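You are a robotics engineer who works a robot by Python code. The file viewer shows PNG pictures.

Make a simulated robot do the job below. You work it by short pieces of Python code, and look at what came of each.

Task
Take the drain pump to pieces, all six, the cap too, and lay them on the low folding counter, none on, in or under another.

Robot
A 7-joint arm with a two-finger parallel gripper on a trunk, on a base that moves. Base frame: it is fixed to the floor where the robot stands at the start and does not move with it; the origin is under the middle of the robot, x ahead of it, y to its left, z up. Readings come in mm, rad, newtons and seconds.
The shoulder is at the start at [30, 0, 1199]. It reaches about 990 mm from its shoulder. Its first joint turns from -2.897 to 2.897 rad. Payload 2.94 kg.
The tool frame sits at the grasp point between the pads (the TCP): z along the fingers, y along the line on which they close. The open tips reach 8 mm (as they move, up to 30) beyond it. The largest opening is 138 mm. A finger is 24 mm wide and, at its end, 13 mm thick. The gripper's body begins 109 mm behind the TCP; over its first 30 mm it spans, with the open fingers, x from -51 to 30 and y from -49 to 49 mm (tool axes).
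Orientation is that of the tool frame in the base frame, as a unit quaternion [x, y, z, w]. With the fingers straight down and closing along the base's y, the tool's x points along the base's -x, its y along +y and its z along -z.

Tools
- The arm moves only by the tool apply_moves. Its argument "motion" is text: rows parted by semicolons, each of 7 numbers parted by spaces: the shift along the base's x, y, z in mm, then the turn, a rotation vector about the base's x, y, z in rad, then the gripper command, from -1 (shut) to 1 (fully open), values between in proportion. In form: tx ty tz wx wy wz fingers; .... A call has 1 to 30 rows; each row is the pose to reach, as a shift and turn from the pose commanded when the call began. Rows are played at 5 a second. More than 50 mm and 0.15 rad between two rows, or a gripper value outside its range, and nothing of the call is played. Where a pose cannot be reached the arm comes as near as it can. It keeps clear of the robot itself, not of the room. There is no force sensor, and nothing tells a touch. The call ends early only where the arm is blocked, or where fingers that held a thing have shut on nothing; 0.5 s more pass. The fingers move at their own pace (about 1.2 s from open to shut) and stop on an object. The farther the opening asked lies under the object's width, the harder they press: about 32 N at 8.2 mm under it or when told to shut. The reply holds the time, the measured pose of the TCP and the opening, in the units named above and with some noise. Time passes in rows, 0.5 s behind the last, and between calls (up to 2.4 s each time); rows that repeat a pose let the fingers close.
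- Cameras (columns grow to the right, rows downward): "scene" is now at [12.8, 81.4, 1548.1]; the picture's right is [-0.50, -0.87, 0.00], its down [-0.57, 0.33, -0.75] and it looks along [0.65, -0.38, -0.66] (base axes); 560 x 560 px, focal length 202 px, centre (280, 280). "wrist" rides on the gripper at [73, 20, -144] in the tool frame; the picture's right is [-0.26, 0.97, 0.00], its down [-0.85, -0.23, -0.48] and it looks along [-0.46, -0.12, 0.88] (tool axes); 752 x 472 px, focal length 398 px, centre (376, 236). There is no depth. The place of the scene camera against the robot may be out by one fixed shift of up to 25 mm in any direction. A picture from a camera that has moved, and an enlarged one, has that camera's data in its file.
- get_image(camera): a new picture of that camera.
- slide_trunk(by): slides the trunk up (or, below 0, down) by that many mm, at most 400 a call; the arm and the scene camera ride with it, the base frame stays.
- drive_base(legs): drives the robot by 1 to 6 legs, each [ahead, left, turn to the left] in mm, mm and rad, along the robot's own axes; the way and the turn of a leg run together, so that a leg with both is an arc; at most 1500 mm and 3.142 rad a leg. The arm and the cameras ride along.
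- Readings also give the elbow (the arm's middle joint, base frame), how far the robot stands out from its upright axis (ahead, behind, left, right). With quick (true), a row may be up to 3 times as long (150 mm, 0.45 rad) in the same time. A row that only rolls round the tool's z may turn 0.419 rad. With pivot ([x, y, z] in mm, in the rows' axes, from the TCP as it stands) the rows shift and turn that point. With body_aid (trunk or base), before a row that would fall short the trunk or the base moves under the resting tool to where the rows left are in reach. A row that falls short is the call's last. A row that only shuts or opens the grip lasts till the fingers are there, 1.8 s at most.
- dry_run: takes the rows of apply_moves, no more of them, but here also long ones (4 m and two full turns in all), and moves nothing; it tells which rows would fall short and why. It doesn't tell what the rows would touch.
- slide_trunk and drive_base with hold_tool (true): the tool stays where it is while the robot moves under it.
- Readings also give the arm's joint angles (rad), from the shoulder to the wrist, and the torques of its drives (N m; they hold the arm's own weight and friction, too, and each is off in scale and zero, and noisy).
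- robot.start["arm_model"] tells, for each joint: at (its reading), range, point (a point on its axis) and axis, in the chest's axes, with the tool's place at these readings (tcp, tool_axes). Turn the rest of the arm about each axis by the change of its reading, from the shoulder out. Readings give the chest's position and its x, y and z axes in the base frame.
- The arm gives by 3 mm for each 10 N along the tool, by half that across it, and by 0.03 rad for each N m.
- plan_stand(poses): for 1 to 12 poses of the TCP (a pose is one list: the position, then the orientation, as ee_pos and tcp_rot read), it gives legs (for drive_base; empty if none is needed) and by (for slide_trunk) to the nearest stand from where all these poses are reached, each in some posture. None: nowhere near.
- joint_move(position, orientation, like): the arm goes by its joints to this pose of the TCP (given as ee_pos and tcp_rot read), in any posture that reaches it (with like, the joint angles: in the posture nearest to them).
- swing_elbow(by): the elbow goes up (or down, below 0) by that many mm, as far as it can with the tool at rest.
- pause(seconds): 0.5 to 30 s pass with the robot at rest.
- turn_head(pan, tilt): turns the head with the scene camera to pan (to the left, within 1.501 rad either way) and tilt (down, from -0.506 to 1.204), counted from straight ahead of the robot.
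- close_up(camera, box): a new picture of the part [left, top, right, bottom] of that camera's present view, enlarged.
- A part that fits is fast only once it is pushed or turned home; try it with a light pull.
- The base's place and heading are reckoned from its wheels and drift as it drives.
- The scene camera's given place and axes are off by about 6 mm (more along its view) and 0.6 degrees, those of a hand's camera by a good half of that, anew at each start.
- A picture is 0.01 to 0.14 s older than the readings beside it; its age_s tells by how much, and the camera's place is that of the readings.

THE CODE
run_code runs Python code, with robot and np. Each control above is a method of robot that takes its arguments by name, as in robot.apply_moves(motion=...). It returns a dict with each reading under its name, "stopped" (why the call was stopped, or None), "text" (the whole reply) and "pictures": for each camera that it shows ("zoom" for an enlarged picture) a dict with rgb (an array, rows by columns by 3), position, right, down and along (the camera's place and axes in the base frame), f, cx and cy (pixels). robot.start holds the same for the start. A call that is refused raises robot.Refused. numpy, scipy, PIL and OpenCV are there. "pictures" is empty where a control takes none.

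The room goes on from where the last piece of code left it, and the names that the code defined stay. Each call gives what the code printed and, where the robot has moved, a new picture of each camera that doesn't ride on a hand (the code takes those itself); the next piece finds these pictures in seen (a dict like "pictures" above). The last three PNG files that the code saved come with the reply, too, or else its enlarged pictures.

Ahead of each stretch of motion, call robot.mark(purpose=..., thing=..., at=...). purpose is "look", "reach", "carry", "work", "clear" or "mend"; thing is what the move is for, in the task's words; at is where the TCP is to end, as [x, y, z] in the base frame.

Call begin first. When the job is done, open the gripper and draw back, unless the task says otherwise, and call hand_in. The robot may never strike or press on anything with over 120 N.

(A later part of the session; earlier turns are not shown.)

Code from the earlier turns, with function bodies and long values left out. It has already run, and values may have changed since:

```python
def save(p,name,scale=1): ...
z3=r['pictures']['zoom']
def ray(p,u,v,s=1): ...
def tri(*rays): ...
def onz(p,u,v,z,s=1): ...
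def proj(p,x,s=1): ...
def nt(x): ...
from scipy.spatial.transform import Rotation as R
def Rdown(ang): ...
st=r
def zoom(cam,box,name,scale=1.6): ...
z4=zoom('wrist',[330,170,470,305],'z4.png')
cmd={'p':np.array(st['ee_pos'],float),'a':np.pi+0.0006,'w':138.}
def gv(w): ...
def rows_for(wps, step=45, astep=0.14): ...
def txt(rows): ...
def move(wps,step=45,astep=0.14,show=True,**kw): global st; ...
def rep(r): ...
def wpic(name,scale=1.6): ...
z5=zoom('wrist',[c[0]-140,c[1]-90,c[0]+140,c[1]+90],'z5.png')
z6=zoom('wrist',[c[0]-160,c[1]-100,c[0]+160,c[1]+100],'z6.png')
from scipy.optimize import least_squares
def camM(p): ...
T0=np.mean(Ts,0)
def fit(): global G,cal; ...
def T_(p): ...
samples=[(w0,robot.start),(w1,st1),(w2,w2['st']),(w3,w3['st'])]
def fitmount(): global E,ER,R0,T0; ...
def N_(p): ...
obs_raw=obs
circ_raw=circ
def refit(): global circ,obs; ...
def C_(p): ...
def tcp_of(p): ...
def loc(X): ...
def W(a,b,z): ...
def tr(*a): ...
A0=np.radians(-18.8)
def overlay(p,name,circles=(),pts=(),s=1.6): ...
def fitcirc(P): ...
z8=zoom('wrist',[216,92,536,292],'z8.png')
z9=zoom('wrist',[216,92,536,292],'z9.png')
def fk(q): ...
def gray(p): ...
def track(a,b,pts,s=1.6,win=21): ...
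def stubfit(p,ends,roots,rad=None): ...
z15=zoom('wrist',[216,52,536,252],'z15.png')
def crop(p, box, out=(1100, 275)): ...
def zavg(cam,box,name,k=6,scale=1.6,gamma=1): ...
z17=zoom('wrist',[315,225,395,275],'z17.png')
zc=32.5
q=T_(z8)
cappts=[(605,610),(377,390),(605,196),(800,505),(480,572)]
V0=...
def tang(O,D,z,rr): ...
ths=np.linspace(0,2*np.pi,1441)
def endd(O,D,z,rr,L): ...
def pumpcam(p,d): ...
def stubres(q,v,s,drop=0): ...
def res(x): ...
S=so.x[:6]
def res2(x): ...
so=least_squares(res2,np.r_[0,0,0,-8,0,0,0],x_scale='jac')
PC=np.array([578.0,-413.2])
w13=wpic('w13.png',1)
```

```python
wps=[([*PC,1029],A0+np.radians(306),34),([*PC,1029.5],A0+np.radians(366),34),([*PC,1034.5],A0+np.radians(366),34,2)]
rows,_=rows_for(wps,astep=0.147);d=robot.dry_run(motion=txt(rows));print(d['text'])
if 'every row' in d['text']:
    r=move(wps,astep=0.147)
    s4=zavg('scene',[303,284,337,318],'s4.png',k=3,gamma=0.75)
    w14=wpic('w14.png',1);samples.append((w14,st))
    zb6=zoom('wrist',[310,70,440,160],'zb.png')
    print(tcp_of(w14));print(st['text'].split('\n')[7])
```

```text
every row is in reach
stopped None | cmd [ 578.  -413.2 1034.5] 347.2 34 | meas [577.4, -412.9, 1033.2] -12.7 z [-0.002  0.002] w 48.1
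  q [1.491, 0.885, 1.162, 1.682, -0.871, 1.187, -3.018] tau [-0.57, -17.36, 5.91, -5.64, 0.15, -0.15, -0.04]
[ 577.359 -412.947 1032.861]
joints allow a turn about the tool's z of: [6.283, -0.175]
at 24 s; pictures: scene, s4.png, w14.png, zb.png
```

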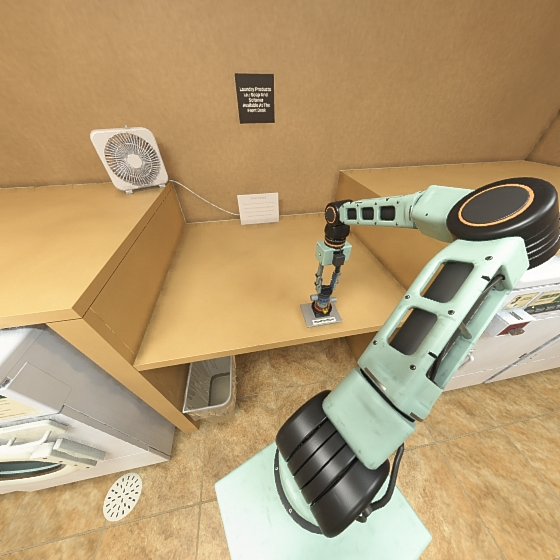

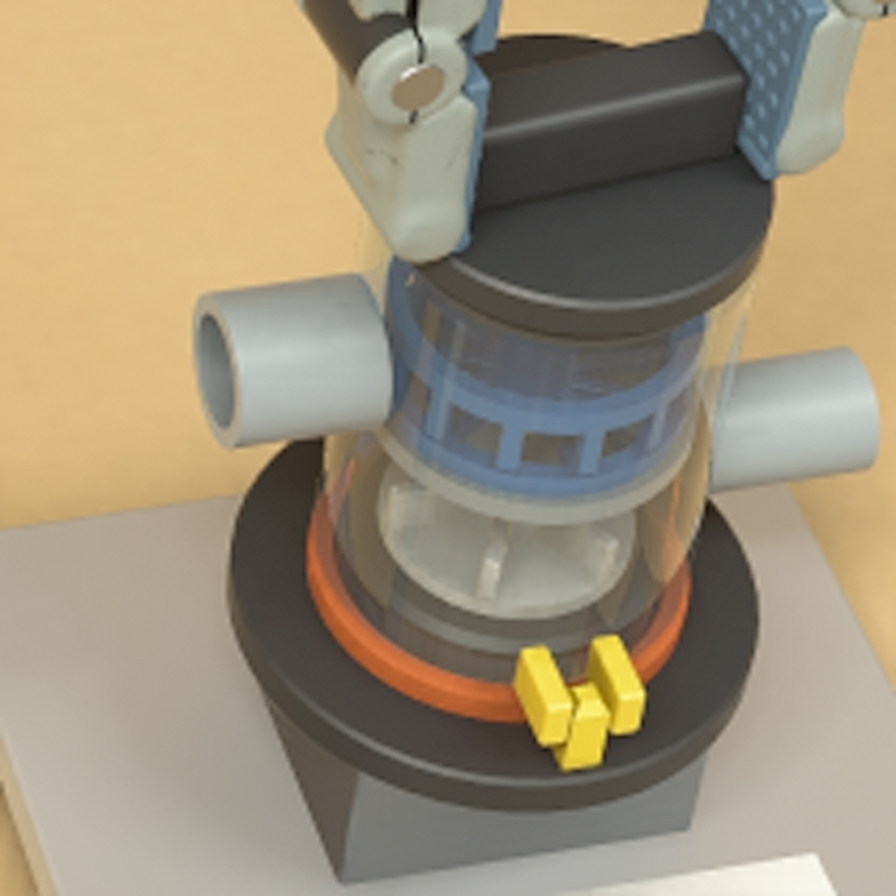

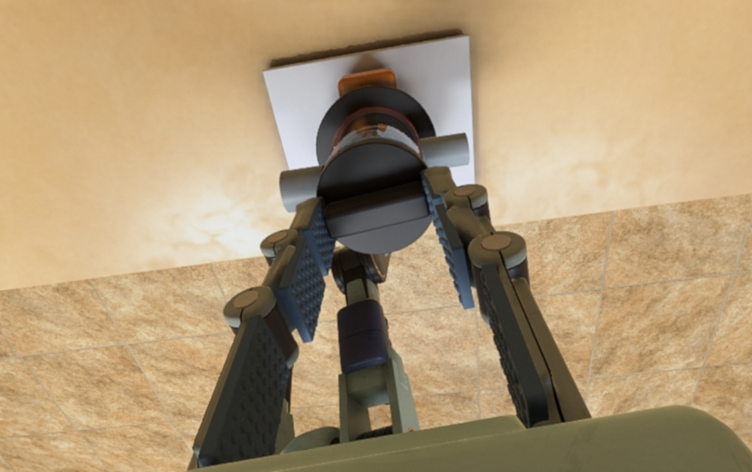

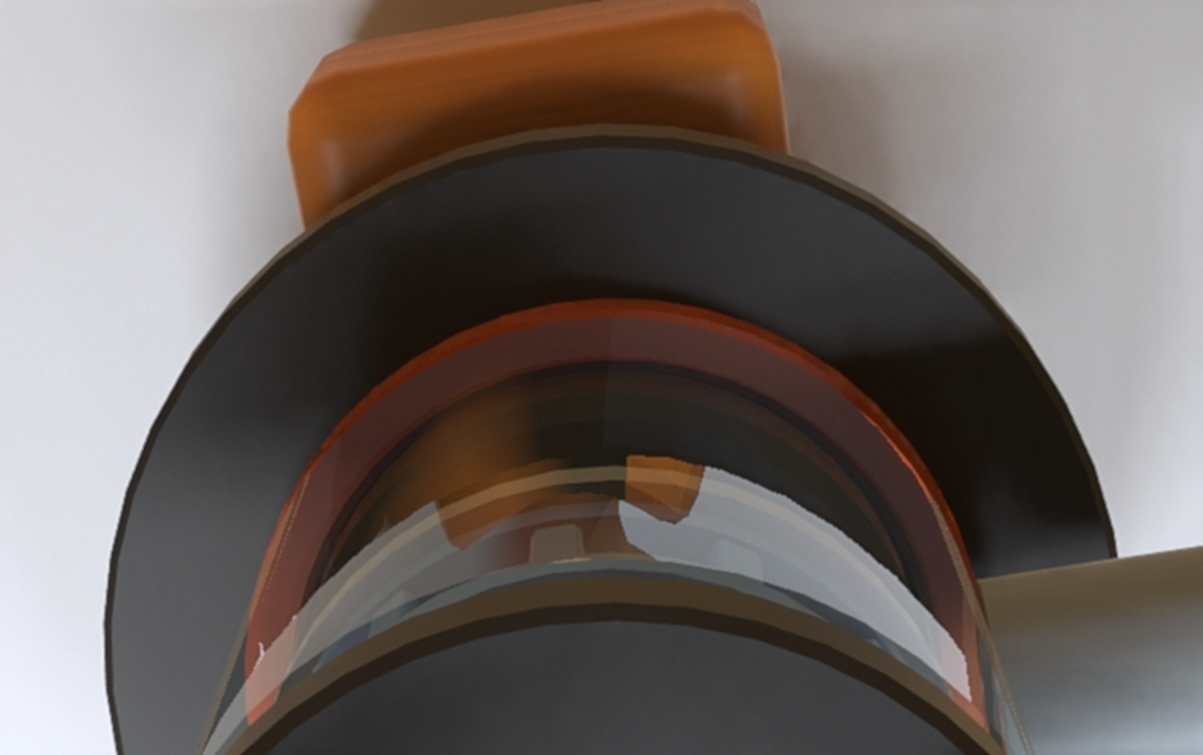

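```python
robot.mark(purpose='work',thing='drain pump cap',at=[*PC,1029])
a1=cmd['a']
r=move([([*PC,1028.6],a1,34,2),([*PC,1028.6],a1,68,1),([*PC,1028.6],a1-2*np.pi,68)],astep=0.40)
w15=wpic('w15.png',1);samples.append((w15,st))
z18=zoom('wrist',[216,92,536,292],'z18.png')
print(tcp_of(w15))
```

```text
stopped None | cmd [ 578.  -413.2 1028.6] -12.8 68 | meas [579.0, -414.4, 1029.4] -13.0 z [ 0. -0.] w 67.7
  q [0.567, 0.555, -0.218, 1.689, 0.147, 0.911, 2.524] tau [-0.84, -18.33, -2.17, -7.06, 0.15, 0.05, 0.06]
[ 579.202 -415.054 1028.496]
at 29 s; pictures: scene, w15.png, z18.png
```

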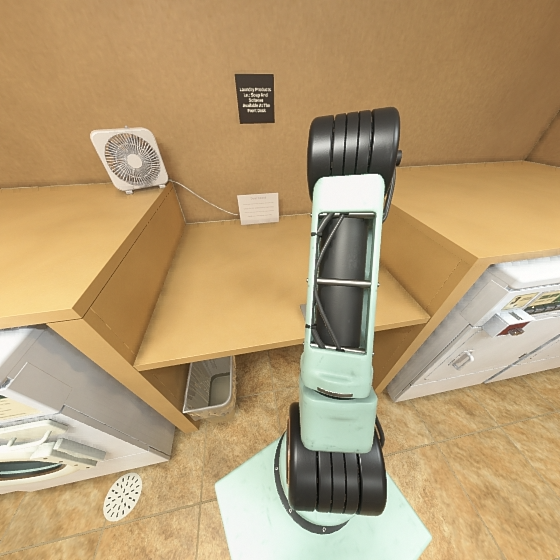

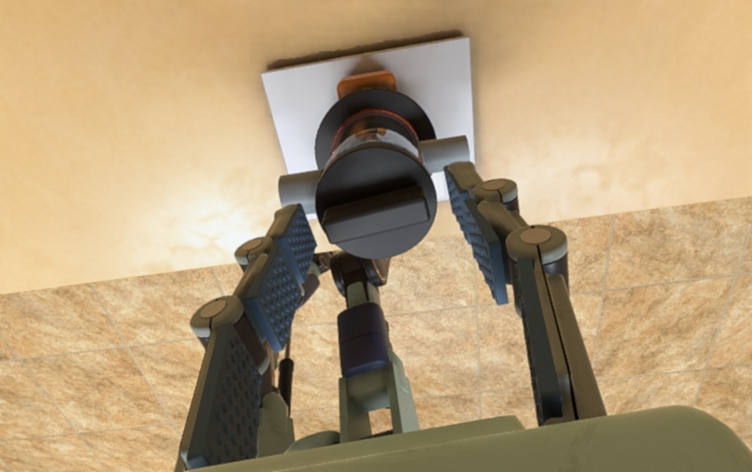

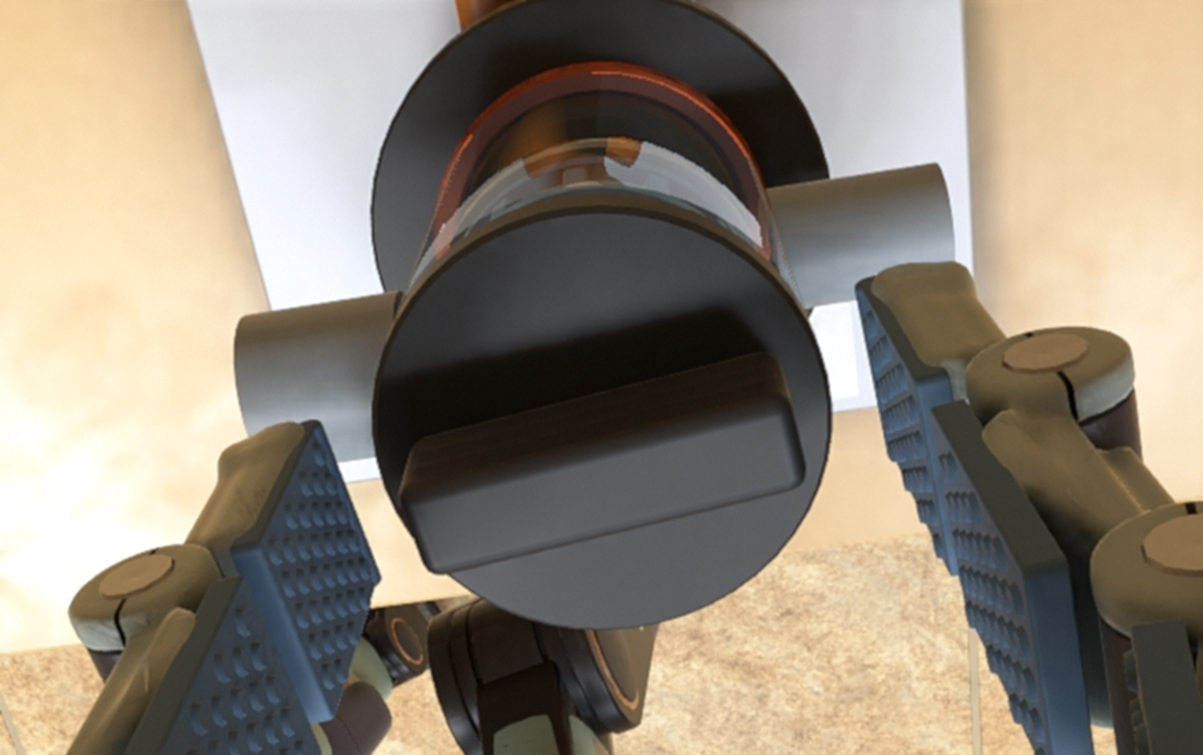

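```python
A1=cmd['a'];PC2=np.array([576.6,-412.2])
r=move([([*PC2,1029.2],A1,55),([*PC2,1029.2],A1,34),([*PC2,1029.8],A1+np.radians(50),34),([577.4,-412.8,1033.5],A1+np.radians(100),34)],astep=0.147)
w16=wpic('w16.png',1);samples.append((w16,st))
z19=zoom('wrist',[216,52,536,252],'z19.png')
zb7=zoom('wrist',[310,70,440,160],'zb.png')
print(tcp_of(w16))
```

```text
stopped None | cmd [ 577.4 -412.8 1033.5] 87.2 34 | meas [577.4, -413.8, 1031.4] 87.2 z [ 0.006 -0.   ] w 48.2
  q [0.852, 0.539, 0.159, 1.696, -0.099, 0.908, 0.962] tau [-0.1, -18.46, -0.55, -7.33, 0.0, 0.29, -0.02]
[ 578.157 -413.145 1032.358]
at 32 s; pictures: scene, w16.png, z19.png, zb.png
```

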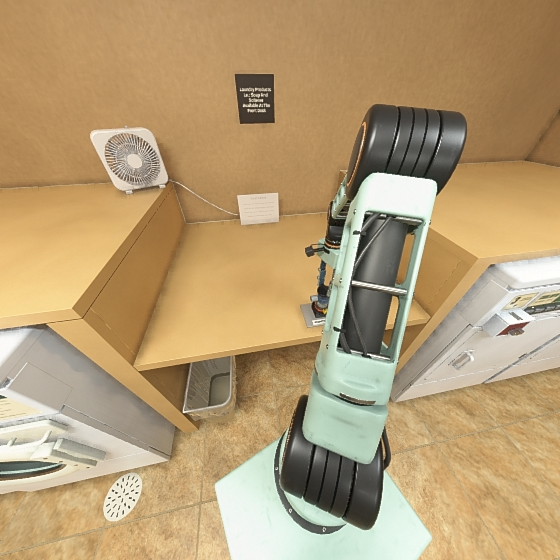

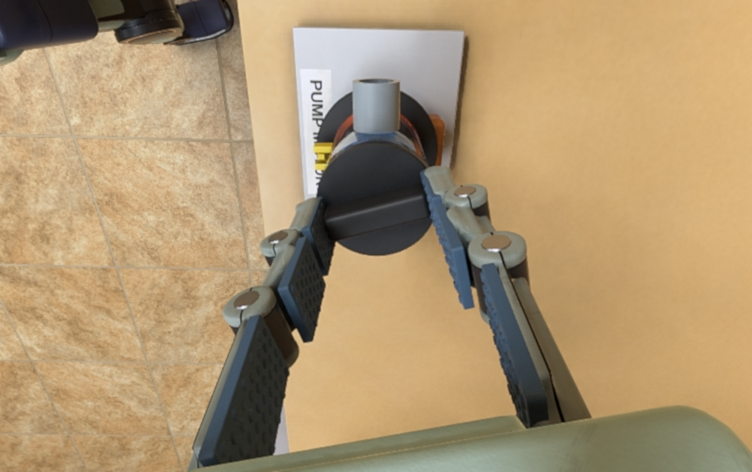

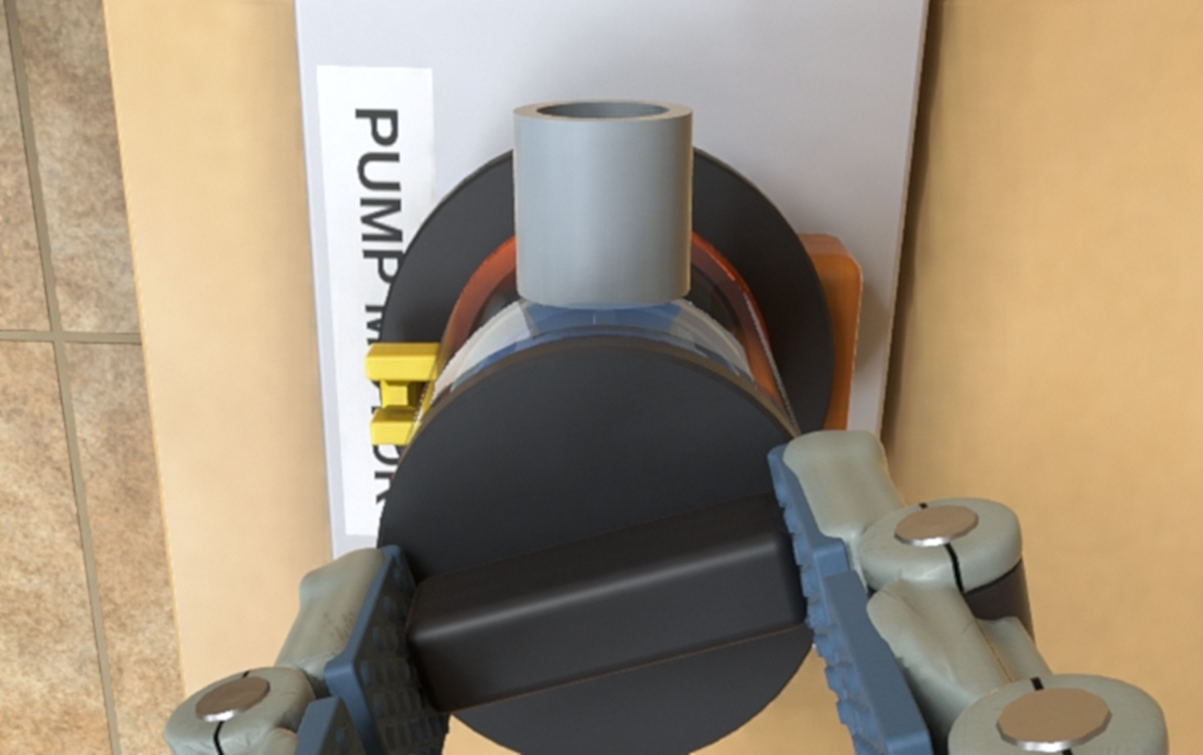

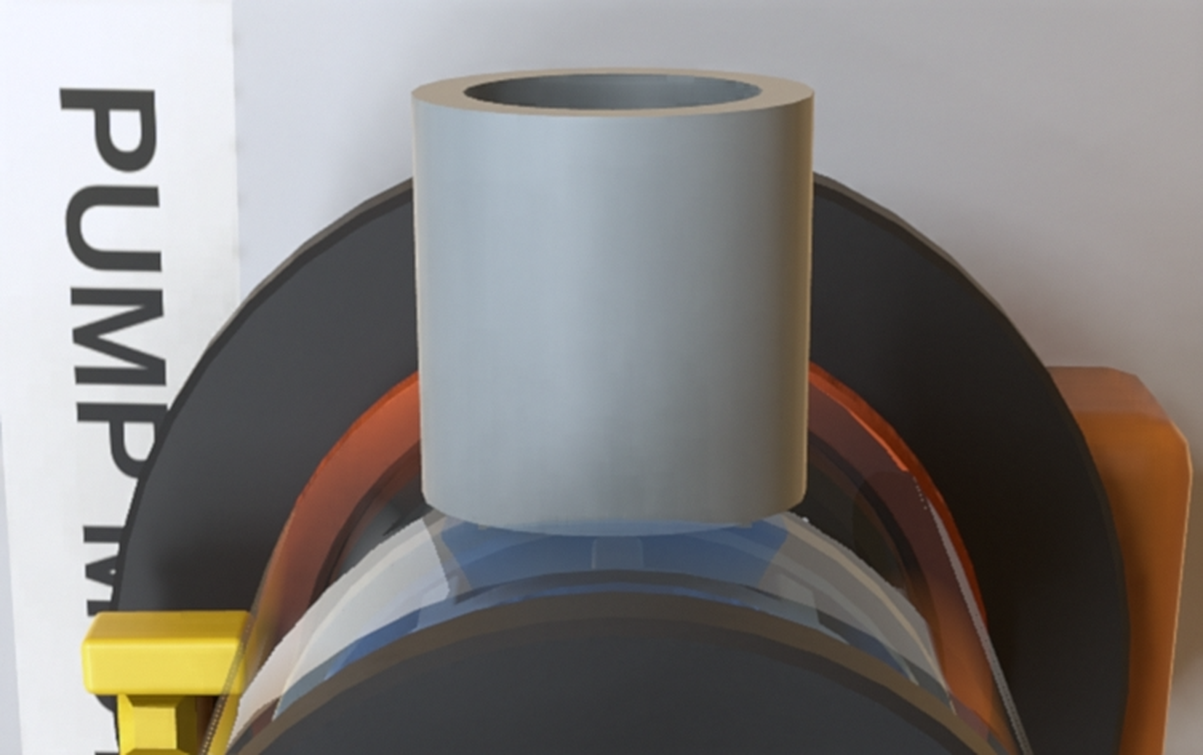

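```python
s5=zavg('scene',[303,284,337,318],'s5.png',k=3,gamma=0.75)
```

```text
at 32 s; pictures: s5.png
```

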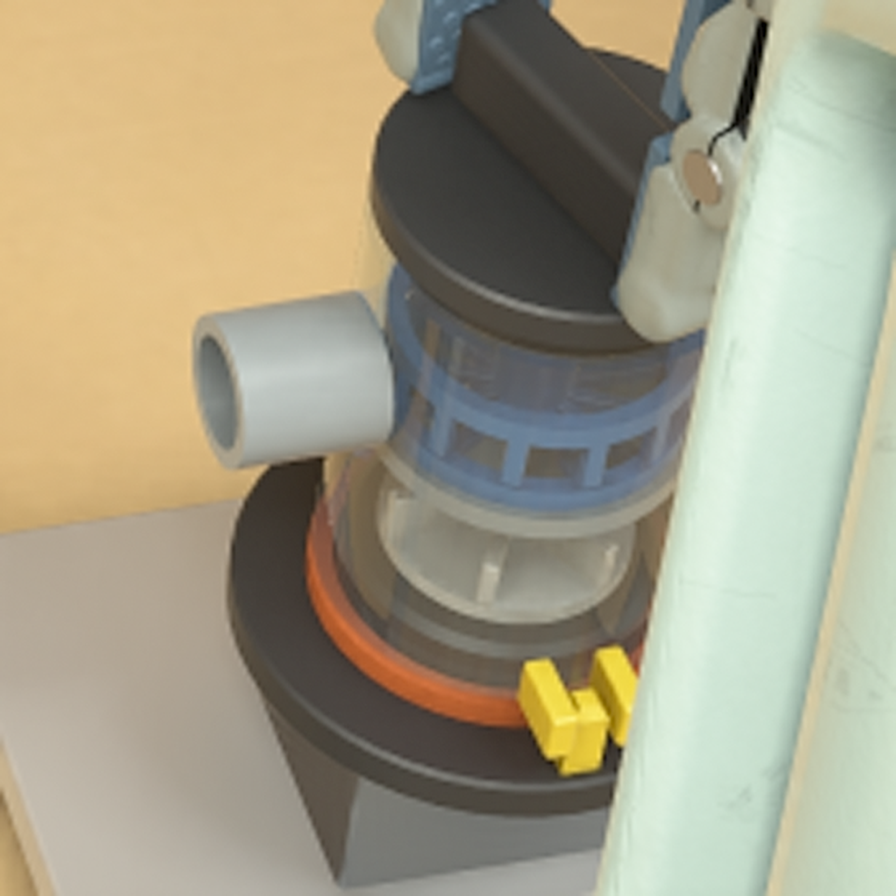

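```python
r=move([([577.4,-413.0,1036],A1+np.radians(198),34)],astep=0.147)
w17=wpic('w17.png',1);samples.append((w17,st))
zb8=zoom('wrist',[310,70,440,160],'zb.png')
s6=zavg('scene',[303,284,337,318],'s6.png',k=3,gamma=0.75)
print(tcp_of(w17))
```

```text
stopped None | cmd [ 577.4 -413.  1036. ] 185.2 34 | meas [579.2, -412.2, 1035.3] -174.7 z [-0.     0.006] w 48.2
  q [1.143, 0.604, 0.559, 1.679, -0.367, 0.97, -0.546] tau [-0.51, -18.08, 1.32, -7.07, -0.14, 0.0, 0.01]
[ 576.339 -413.796 1036.016]
at 35 s; pictures: scene, w17.png, zb.png, s6.png
```

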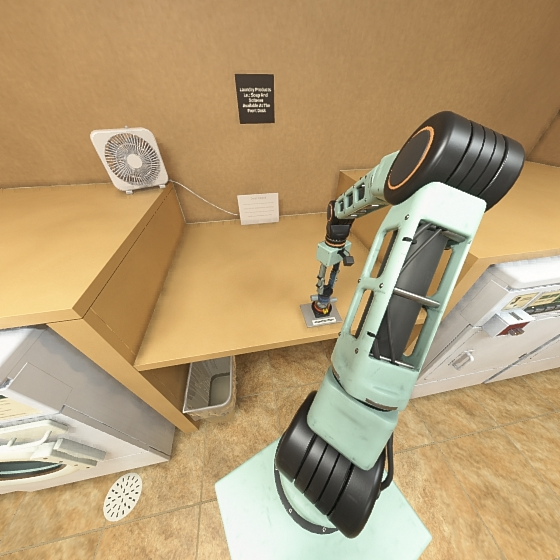

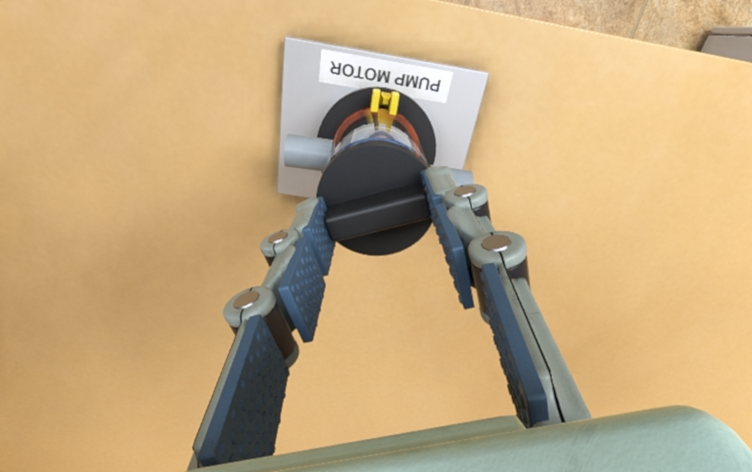

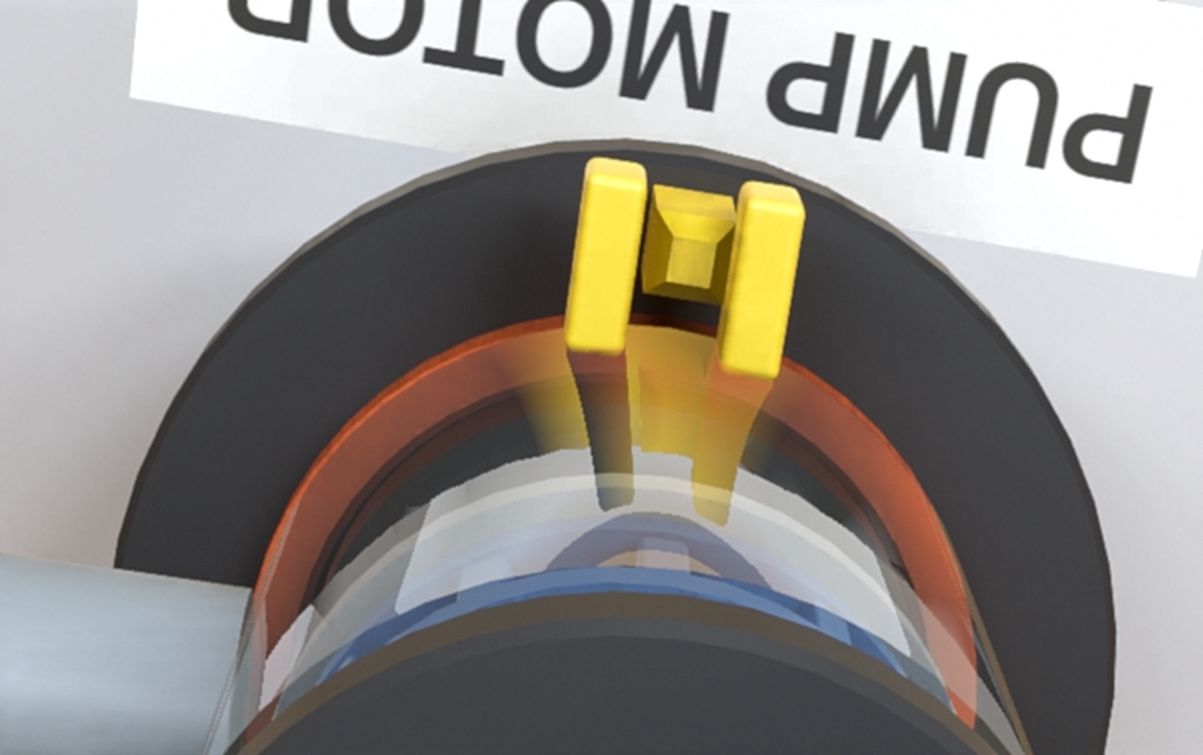

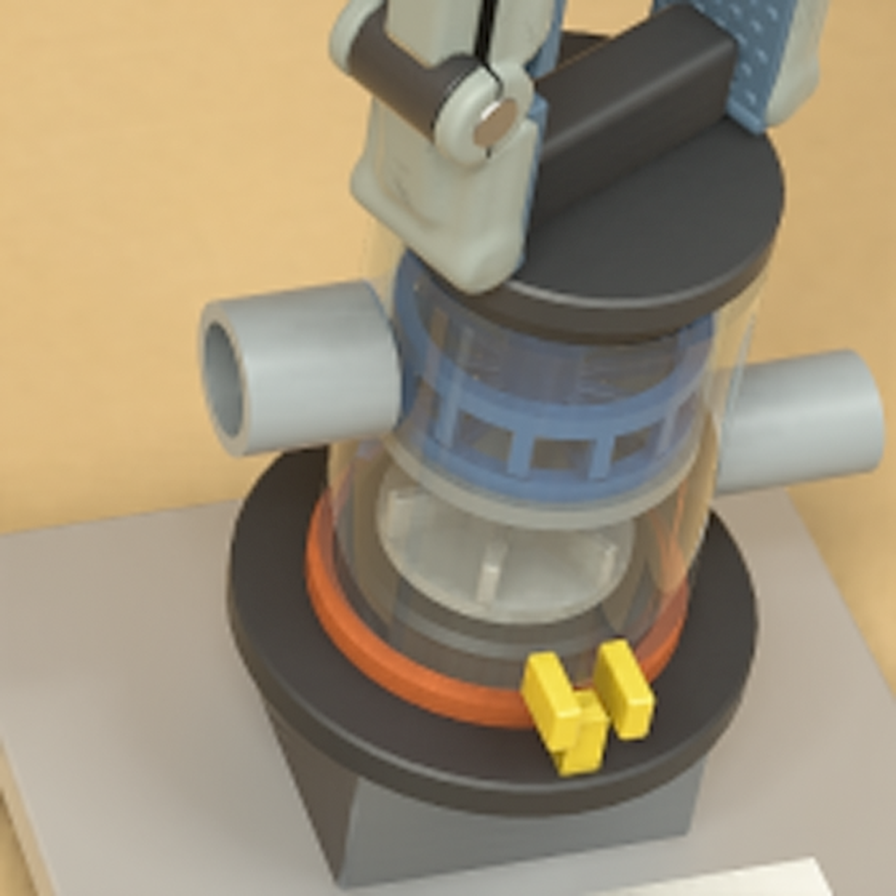

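```python
print(st['text'].split('\n')[7])
for tot in (372,366,360,350,340):
    wps=[([577.4,-413.0,1032.5],A1+np.radians(222),34),([577.4,-413.0,1033],A1+np.radians(tot-16),34),([577.4,-413.0,1036.5],A1+np.radians(tot),34)]
    rows,_=rows_for(wps,astep=0.147);d=robot.dry_run(motion=txt(rows));print(tot,d['text'])
    if 'every row' in d['text']: break
```

```text
joints allow a turn about the tool's z of: [4.538, -2.967]
372 every row is in reach
at 35 s; pictures: scene
```

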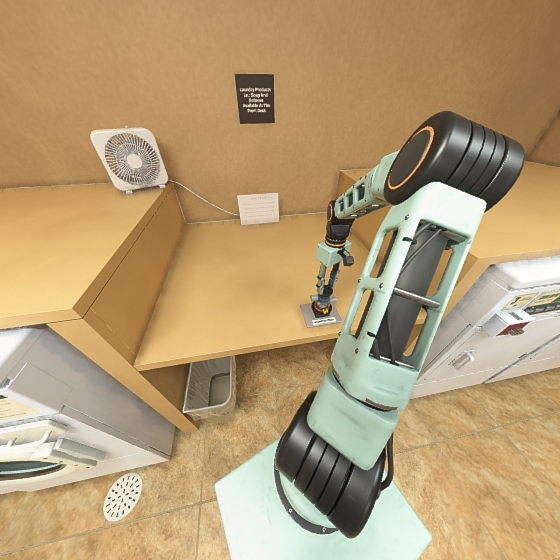

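```python
tot=366
wps=[([577.4,-413.0,1032.5],A1+np.radians(222),34),([577.4,-413.0,1033],A1+np.radians(tot-16),34),([577.4,-413.0,1037],A1+np.radians(tot),34)]
r=move(wps,astep=0.147)
w18=wpic('w18.png',1);samples.append((w18,st))
zb9=zoom('wrist',[310,70,440,160],'zb.png')
s7=zavg('scene',[303,284,337,318],'s7.png',k=3,gamma=0.75)
print(tcp_of(w18));print(st['text'].split('\n')[6:8])
```

```text
stopped None | cmd [ 577.4 -413.  1037. ] 353.2 34 | meas [578.4, -413.2, 1035.8] -6.8 z [-0.002 -0.002] w 48.2
  q [1.557, 1.049, 1.367, 1.684, -1.061, 1.339, -3.011] tau [-0.66, -17.68, 6.7, -4.08, 0.04, 0.1, 0.04]
[ 578.593 -412.666 1035.263]
['elbow: [232.7, -389.1, 1369.5]', "joints allow a turn about the tool's z of: [6.283, 0.0]"]
at 40 s; pictures: scene, w18.png, zb.png, s7.png
```

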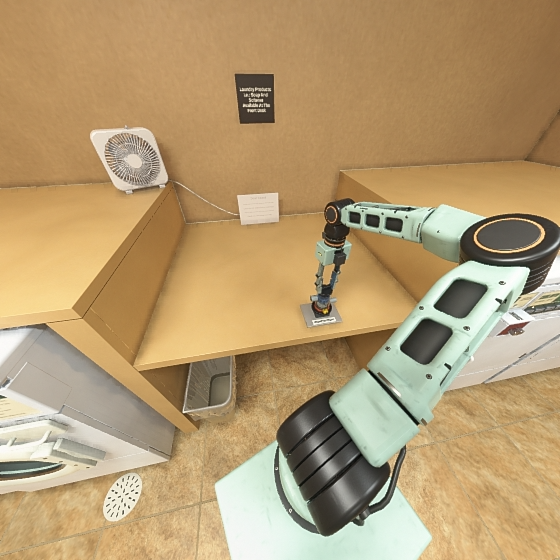

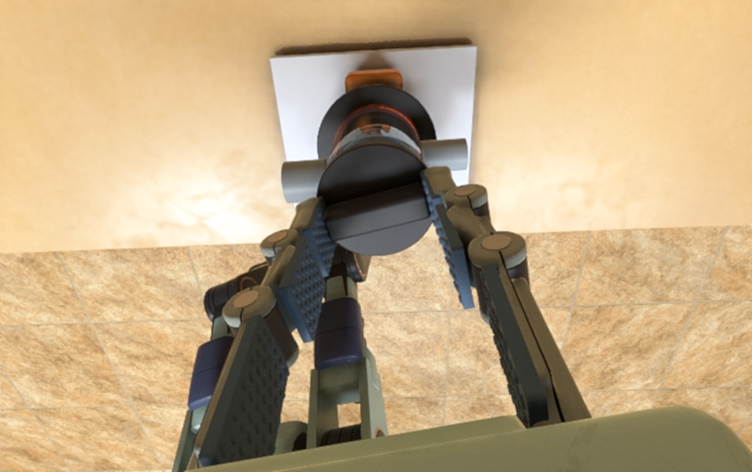

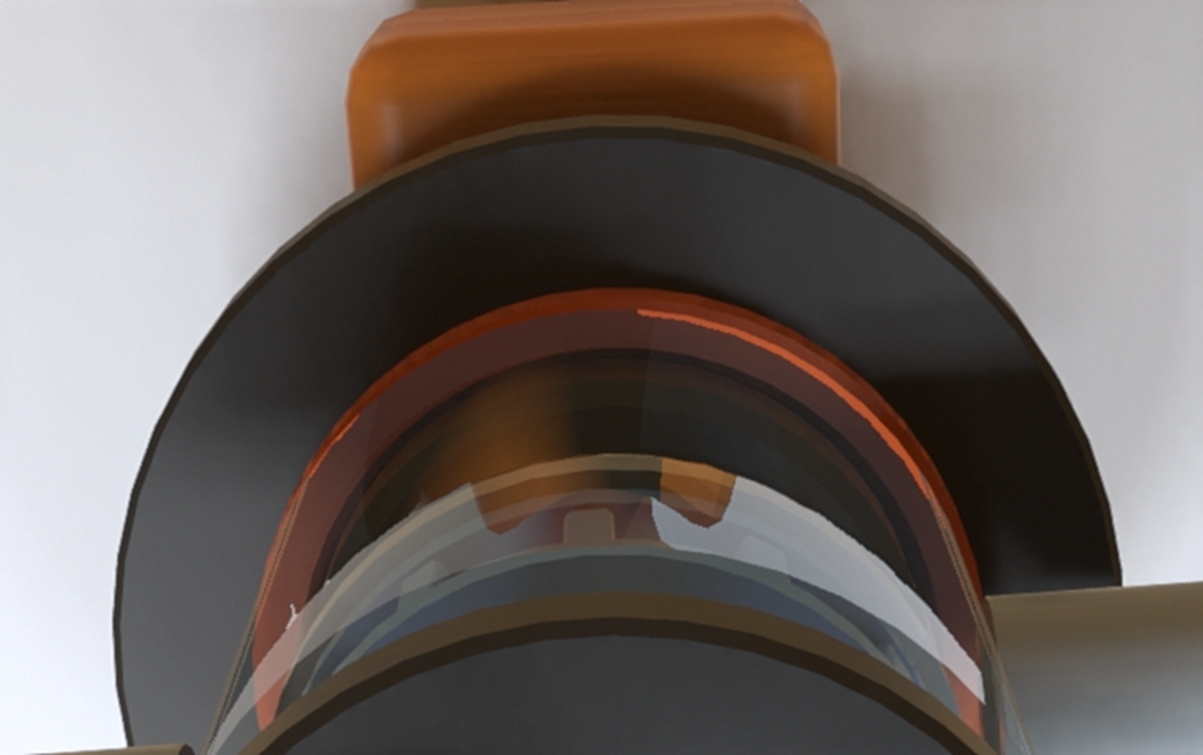

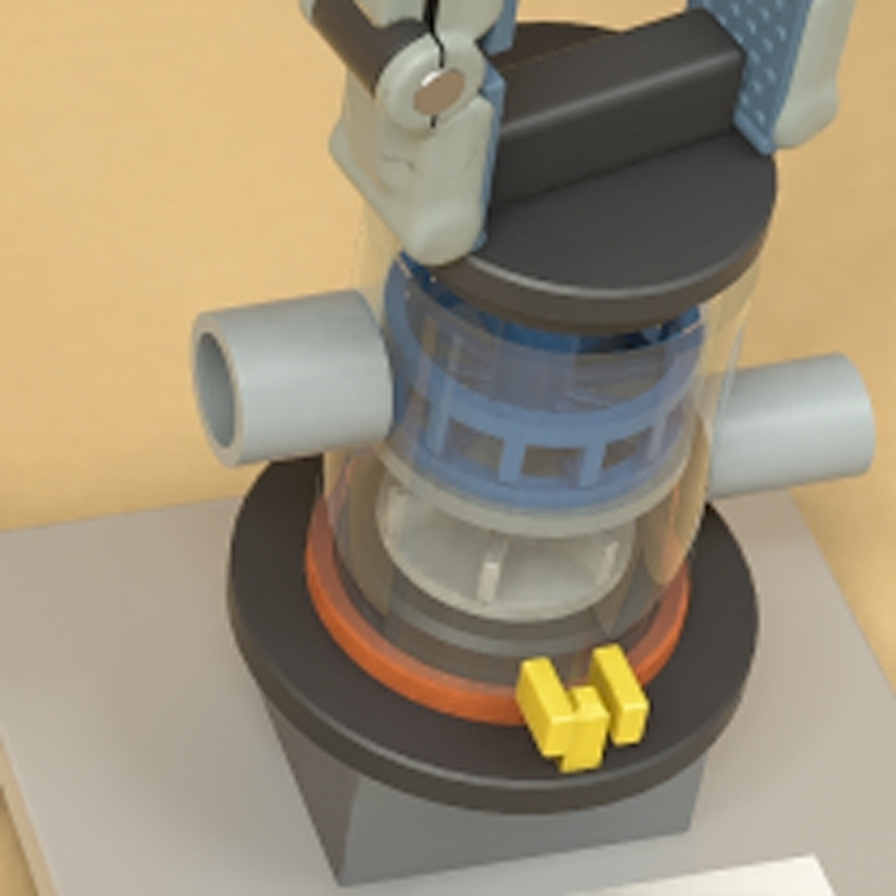

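```python
capspot=W(10,150,895)
robot.mark(purpose='carry',thing='drain pump cap',at=[float(v) for v in W(40,400,905)])
r=move([([577.4,-413.0,1047],cmd['a'],34,2),([577.4,-413.0,1085],cmd['a']-0.28,34,2)])
w19=wpic('w19.png',1);samples.append((w19,st))
s8=zavg('scene',[296,270,346,320],'s8.png',k=3,gamma=0.75)
zb10=zoom('wrist',[310,70,440,160],'zb.png')
```

```text
stopped None | cmd [ 577.4 -413.  1085. ] 337.2 34 | meas [577.6, -413.5, 1084.2] -22.8 z [ 0.002 -0.002] w 48.2
  q [1.566, 0.972, 1.403, 1.635, -0.976, 1.396, -2.777] tau [-0.87, -15.98, 6.19, -5.22, 0.06, 0.06, -0.04]
at 41 s; pictures: scene, w19.png, s8.png, zb.png
```

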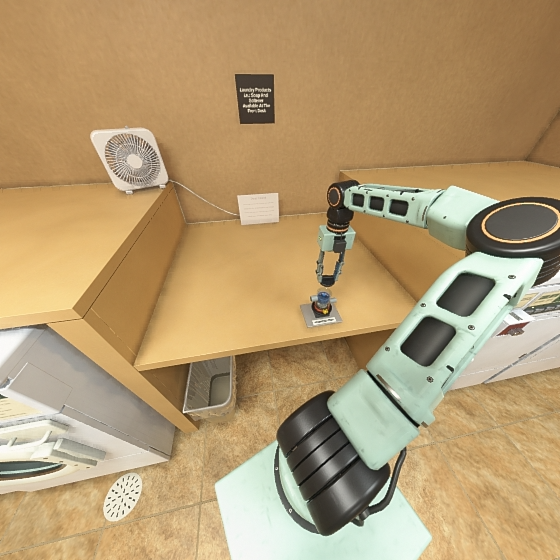

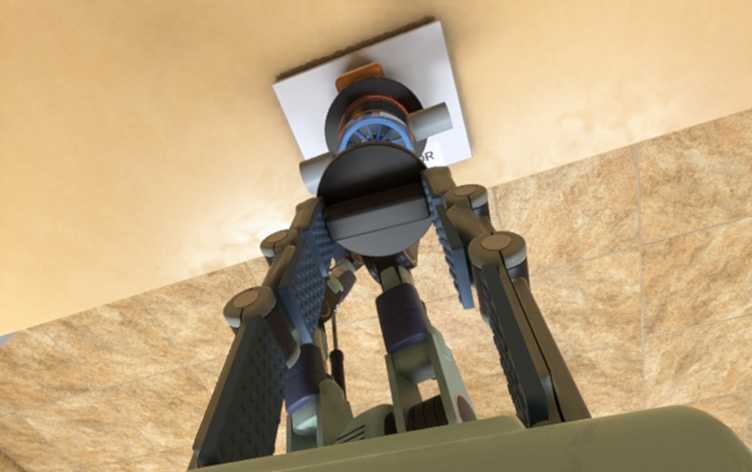

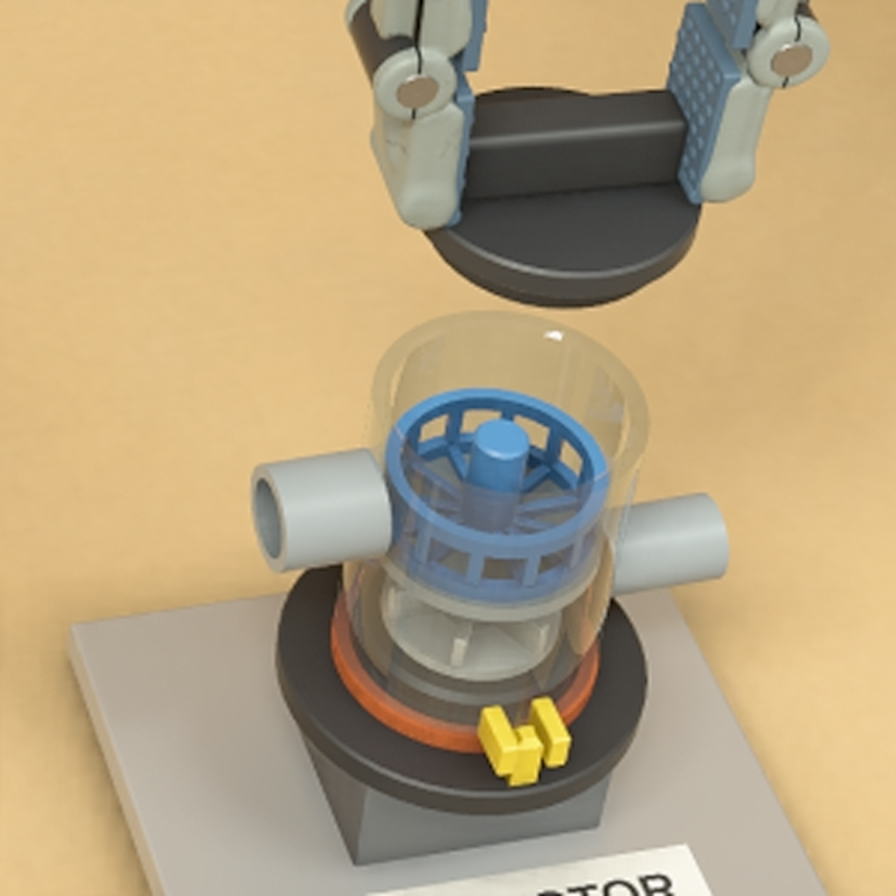

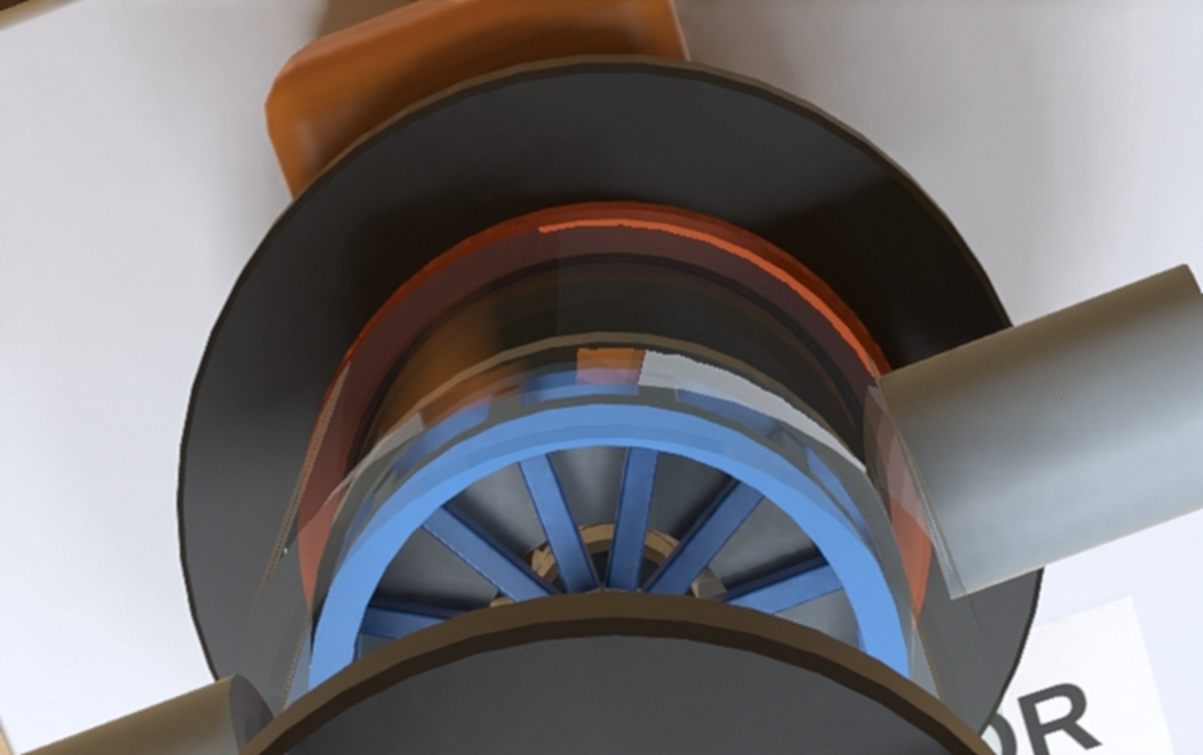

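```python
s9=zavg('scene',[294,266,358,330],'s9.png',k=3,gamma=0.85,scale=2)
# plate thickness
for p,top,bot in ((z3,(892,82),(889,62)),(z3,(321,50),(322,29)),(z4,(941,82),(938,67)),(z4,(274,39),(276,25))):
    q=C_(p);X=onz(q,*top,G['pz'],1.6);O,D=ray(q,*bot,1.6);s=((X-O)[:2]@D[:2])/(D[:2]@D[:2]);print((O+s*D)[2])
_=fitmount()
```

```text
860.4446529759646
859.9914132014286
860.7262029635734
859.9146587638372
[  72.462   19.375 -143.682    0.848    0.495    1.253] [ 0.229 -1.367 -1.127  0.318 -0.055 -0.425] rms 1.2611763640053277
at 41 s; pictures: s9.png
```

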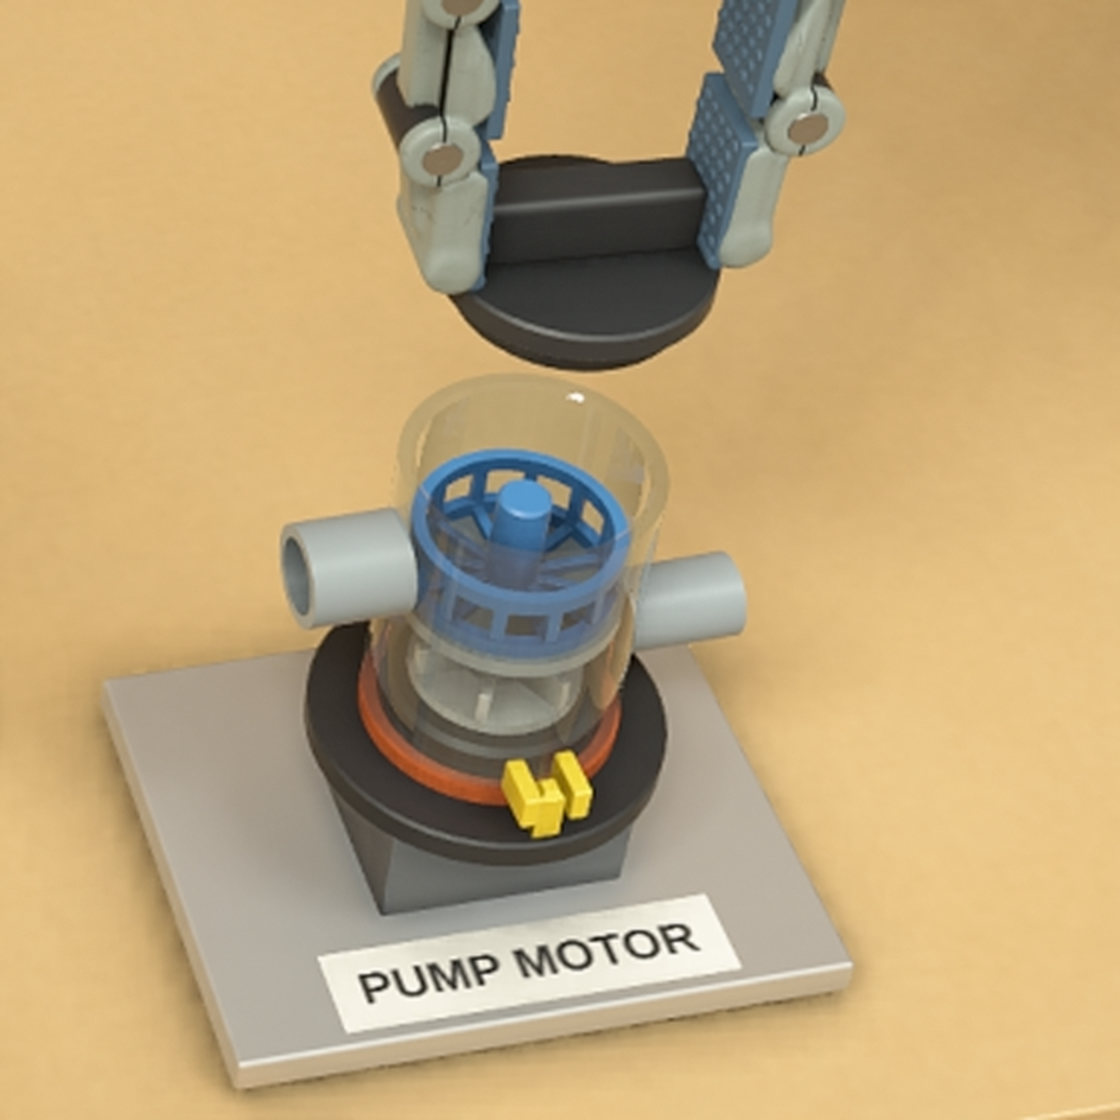

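```python
T0[2]-=E[2];E[2]=0
_=refit()
def scal(p,s,pts,circs=()):
    def mk(x):
        M=R.from_rotvec(x[3:]).as_matrix()@camM(p);return dict(p,position=p['position']+x[:3],right=M[:,0],down=M[:,1],along=M[:,2])
    def res(x):
        q=mk(x);o=[]
        for k,uv in pts.items(): o+=list((proj(q,W(G[k[:2]],G[k[0]+'w']*(1 if k[2]=='l' else -1),G['pz']),s)-uv)/2)
        for c,rad,uvs in circs:
            for uv in uvs: o.append((np.linalg.norm((onz(q,*uv,c[2],s)-c)[:2])-rad)/0.5)
        return np.r_[o,x[:3]/15,x[3:]/0.012]
    so=least_squares(res,np.zeros(6),x_scale='jac');print('scene cal',so.x,np.sqrt(np.mean(so.fun**2)));return mk(so.x),so.x
q,sx=scal(s9,2,dict(pfl=(239,1065),pfr=(853,964),pbl=(104,683),lfl=(347,1033),lfr=(741,967),lbl=(318,957),lbr=(704,894)),[(W(0,0,G['flaz']),G['flar'],[(306,705),(667,735),(510,849)])])
def axcirc(q,uvs,s,c=None,z0=950):
    c=W(0,0,0) if c is None else c
    so=least_squares(lambda x:[np.linalg.norm((onz(q,*uv,x[0],s)-c)[:2])-x[1] for uv in uvs],[z0,20]);return so.x.round(1),so.fun.round(1)
cc=np.array([577.7,-413.5,0])
print('cap top',axcirc(q,[(570,155),(600,338),(718,275),(452,290)],2,cc))
print('cap rim bottom',axcirc(q,[(600,356),(530,348),(660,349),(713,310),(470,312)],2,cc))
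print('plug bottom',axcirc(q,[(585,370),(535,359),(640,361)],2,cc))
for rr in (22,23,24,25):
    print(rr,least_squares(lambda x:[np.linalg.norm((onz(q,585,370,x[0],2)-cc)[:2])-rr],[1040]).x)
print('housing top outer',axcirc(q,[(515,373),(398,450),(669,480),(545,556)],2))
print('housing top inner',axcirc(q,[(515,384),(415,450),(652,480),(545,544)],2))
print('basket top outer',axcirc(q,[(515,449),(412,515),(631,535),(530,598)],2))
print('basket top inner',axcirc(q,[(515,458),(426,515),(617,535),(530,588)],2))
print('post top',axcirc(q,[(525,480),(498,500),(552,502),(525,520)],2))
print('basket bottom',axcirc(q,[(530,659),(440,636),(600,634)],2))
print('grey bottom',axcirc(q,[(525,678),(420,642),(605,650)],2))
print('impeller',axcirc(q,[(495,734),(408,668),(573,690)],2))
print('ring',axcirc(q,[(490,805),(358,690),(620,720)],2))
```

```text
{'cx': (578.145, 0.5), 'cy': (-413.342, 0.44), 'yaw': (-0.331, 0.0), 'pz': (870.346, 1.84), 'pf': (-58.79, 0.32), 'pb': (58.5, 0.4), 'pw': (73.652, 0.31), 'lf': (-55.464, 0.29), 'lb': (-33.613, 0.28), 'lw': (47.755, 0.2), 'capz': (995.339, 1.45), 'capr': (28.997, 0.14), 'flaz': (909.813, 1.68), 'flar': (41.392, 0.18), 'hx': (11.528, 0.16), 'pl': (32.34, 0.94), 'e72': (26.428, 1.33), 'e105': (20.791, 1.28), 'e138': (7.959, 0.97), 'e63': (27.13, 1.32)}
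cal [ 1.576 -0.027  0.52  -0.002  0.006 -0.001] [0.411 0.414 1.082 0.002 0.002 0.003]
{'A': array([ 0.795, -1.84 , -0.13 ,  0.   ,  0.   , -0.001]), 'B': array([ 0.197,  0.149,  0.05 ,  0.002, -0.   ,  0.   ]), 'C': array([-1.049,  0.012,  0.095,  0.   ,  0.002, -0.   ]), 'D': array([-0.003, -0.106,  0.123, -0.   ,  0.   ,  0.001]), 'E': array([ 0.303, -0.025, -0.142,  0.001, -0.001, -0.001])}
rms 0.8609086261280354 5.417287165612407
scene cal [  6.255  -4.757 -11.442   0.005  -0.002   0.003] 0.6016691981828693
cap top (array([1054.1,   29.3]), array([ 0.1, -1.2, -0.8,  2. ]))
cap rim bottom (array([963.6,  78.6]), array([ -9.1, -11.4,   0.2,  20.3,  -0. ]))
plug bottom (array([930.3, 103.2]), array([-3.1, -2.8,  5.8]))
22 [1039.511]
23 [1040.451]
24 [1041.387]
25 [1042.32]
housing top outer (array([990.7,  28.8]), array([-0.4,  0.6,  0.3, -0.5]))
housing top inner (array([990.7,  25.2]), array([-0.4,  0.5,  0.3, -0.4]))
basket top outer (array([972. ,  23.6]), array([-0.4,  0.6,  0.3, -0.5]))
basket top inner (array([972. ,  20.5]), array([-0.4,  0.6,  0.3, -0.4]))
post top (array([978.9,   6.1]), array([ 0.2,  0.1, -0.5,  0.1]))
basket bottom (array([952.5,  23.7]), array([-0.5,  0.6, -0.1]))
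grey bottom (array([948.7,  25.8]), array([-0.4,  0.6, -0.2]))
impeller (array([922.1,  18.9]), array([-0.1,  0.4, -0.3]))
ring (array([911.1,  30.3]), array([ 0.2, -0.7,  0.5]))
at 41 s; pictures: none, as the robot has not moved
```

```python
def arc(goal,a,w,up0=0,up1=60,vmax=42,wspan=(0,0.8),aspan=(0,0.85)):
    p0=cmd['p'].copy();p3=np.array(goal,float);p1=p0+[0,0,up0] if up0 else p0+(p3-p0)*[0.33,0.33,0];p2=p3+[0,0,up1]
    s=np.linspace(0,1,400)[:,None];B=(1-s)**3*p0+3*(1-s)**2*s*p1+3*(1-s)*s*s*p2+s**3*p3
    return along(B,a,w,vmax,wspan,aspan)
def along(B,a,w,vmax=42,wspan=(0,0.8),aspan=(0,0.85),w0=None):
    L=np.r_[0,np.cumsum(np.linalg.norm(np.diff(B,axis=0),axis=1))];w0=cmd['w'] if w0 is None else w0
    k=max(3,int(np.ceil(L[-1]*1.3/vmax)),int(np.ceil(abs(a-cmd['a'])/0.138/(aspan[1]-aspan[0]))))
    out=[]
    for i in range(1,k+1):
        u=i/k;e=0.45*u+0.55*(3*u*u-2*u**3);P=[np.interp(e*L[-1],L,B[:,j]) for j in range(3)]
        out.append((P,cmd['a']+(a-cmd['a'])*float(np.clip((u-aspan[0])/(aspan[1]-aspan[0]),0,1)),w0+(w-w0)*float(np.clip((u-wspan[0])/(wspan[1]-wspan[0]),0,1))))
    return out
AH=np.radians(251.0)
spot=W(-10,320,909)
robot.mark(purpose='carry',thing='drain pump cap',at=[float(v) for v in W(-10,320,905)])
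wps=arc(spot+[0,0,5],AH,34,up1=120)+[(spot,AH,34)]
print(np.array([loc(w[0]) for w in wps]))
r=move(wps)
r=move([(spot-[0,0,5],AH,34,2)])
w20=wpic('w20.png',1)
def S_(p):
    M=R.from_rotvec(sx[3:]).as_matrix()@camM(p);return dict(p,position=p['position']+sx[:3],right=M[:,0],down=M[:,1],along=M[:,2])
def slook(X,name,h=22,k=3,gamma=0.85,scale=1.6):
    p=robot.get_image(camera='scene')['pictures']['scene'];c=proj(S_(p),X);return zavg('scene',[c[0]-h,c[1]-h,c[0]+h,c[1]+h],name,k=k,gamma=gamma,scale=scale)
s10=slook(spot-[0,0,35],'s10.png')
```

```text
[[  -1.3   17.3 1084.6]
 [  -2.    41.  1082.9]
 [  -2.8   69.8 1079.4]
 [  -3.8  102.5 1073.6]
 [  -4.8  137.7 1065.3]
 [  -5.8  173.9 1054.2]
 [  -6.8  209.8 1040.1]
 [  -7.8  243.4 1022.8]
 [  -8.7  273.  1002.1]
 [  -9.3  296.3  978.5]
 [  -9.8  311.5  953.8]
 [ -10.   318.5  931.2]
 [ -10.   320.   914. ]
 [ -10.   320.   909. ]]
stopped None | cmd [ 672.6 -107.4  909. ] 251.0 34 | meas [673.0, -107.6, 907.4] -109.0 z [ 0.001 -0.004] w 48.2
  q [0.717, 0.911, 0.853, 1.868, -0.944, 0.829, -0.597] tau [-1.15, -18.09, 4.17, -4.0, -0.05, -0.02, 0.03]
stopped None | cmd [ 672.6 -107.4  904. ] 251.0 34 | meas [672.7, -109.1, 902.9] -109.0 z [ 0.001 -0.002] w 48.2
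  q [0.712, 0.92, 0.845, 1.862, -0.949, 0.824, -0.595] tau [-0.8, -17.66, 4.32, -4.06, 0.06, 0.09, 0.0]
at 45 s; pictures: scene, w20.png, s10.png
```

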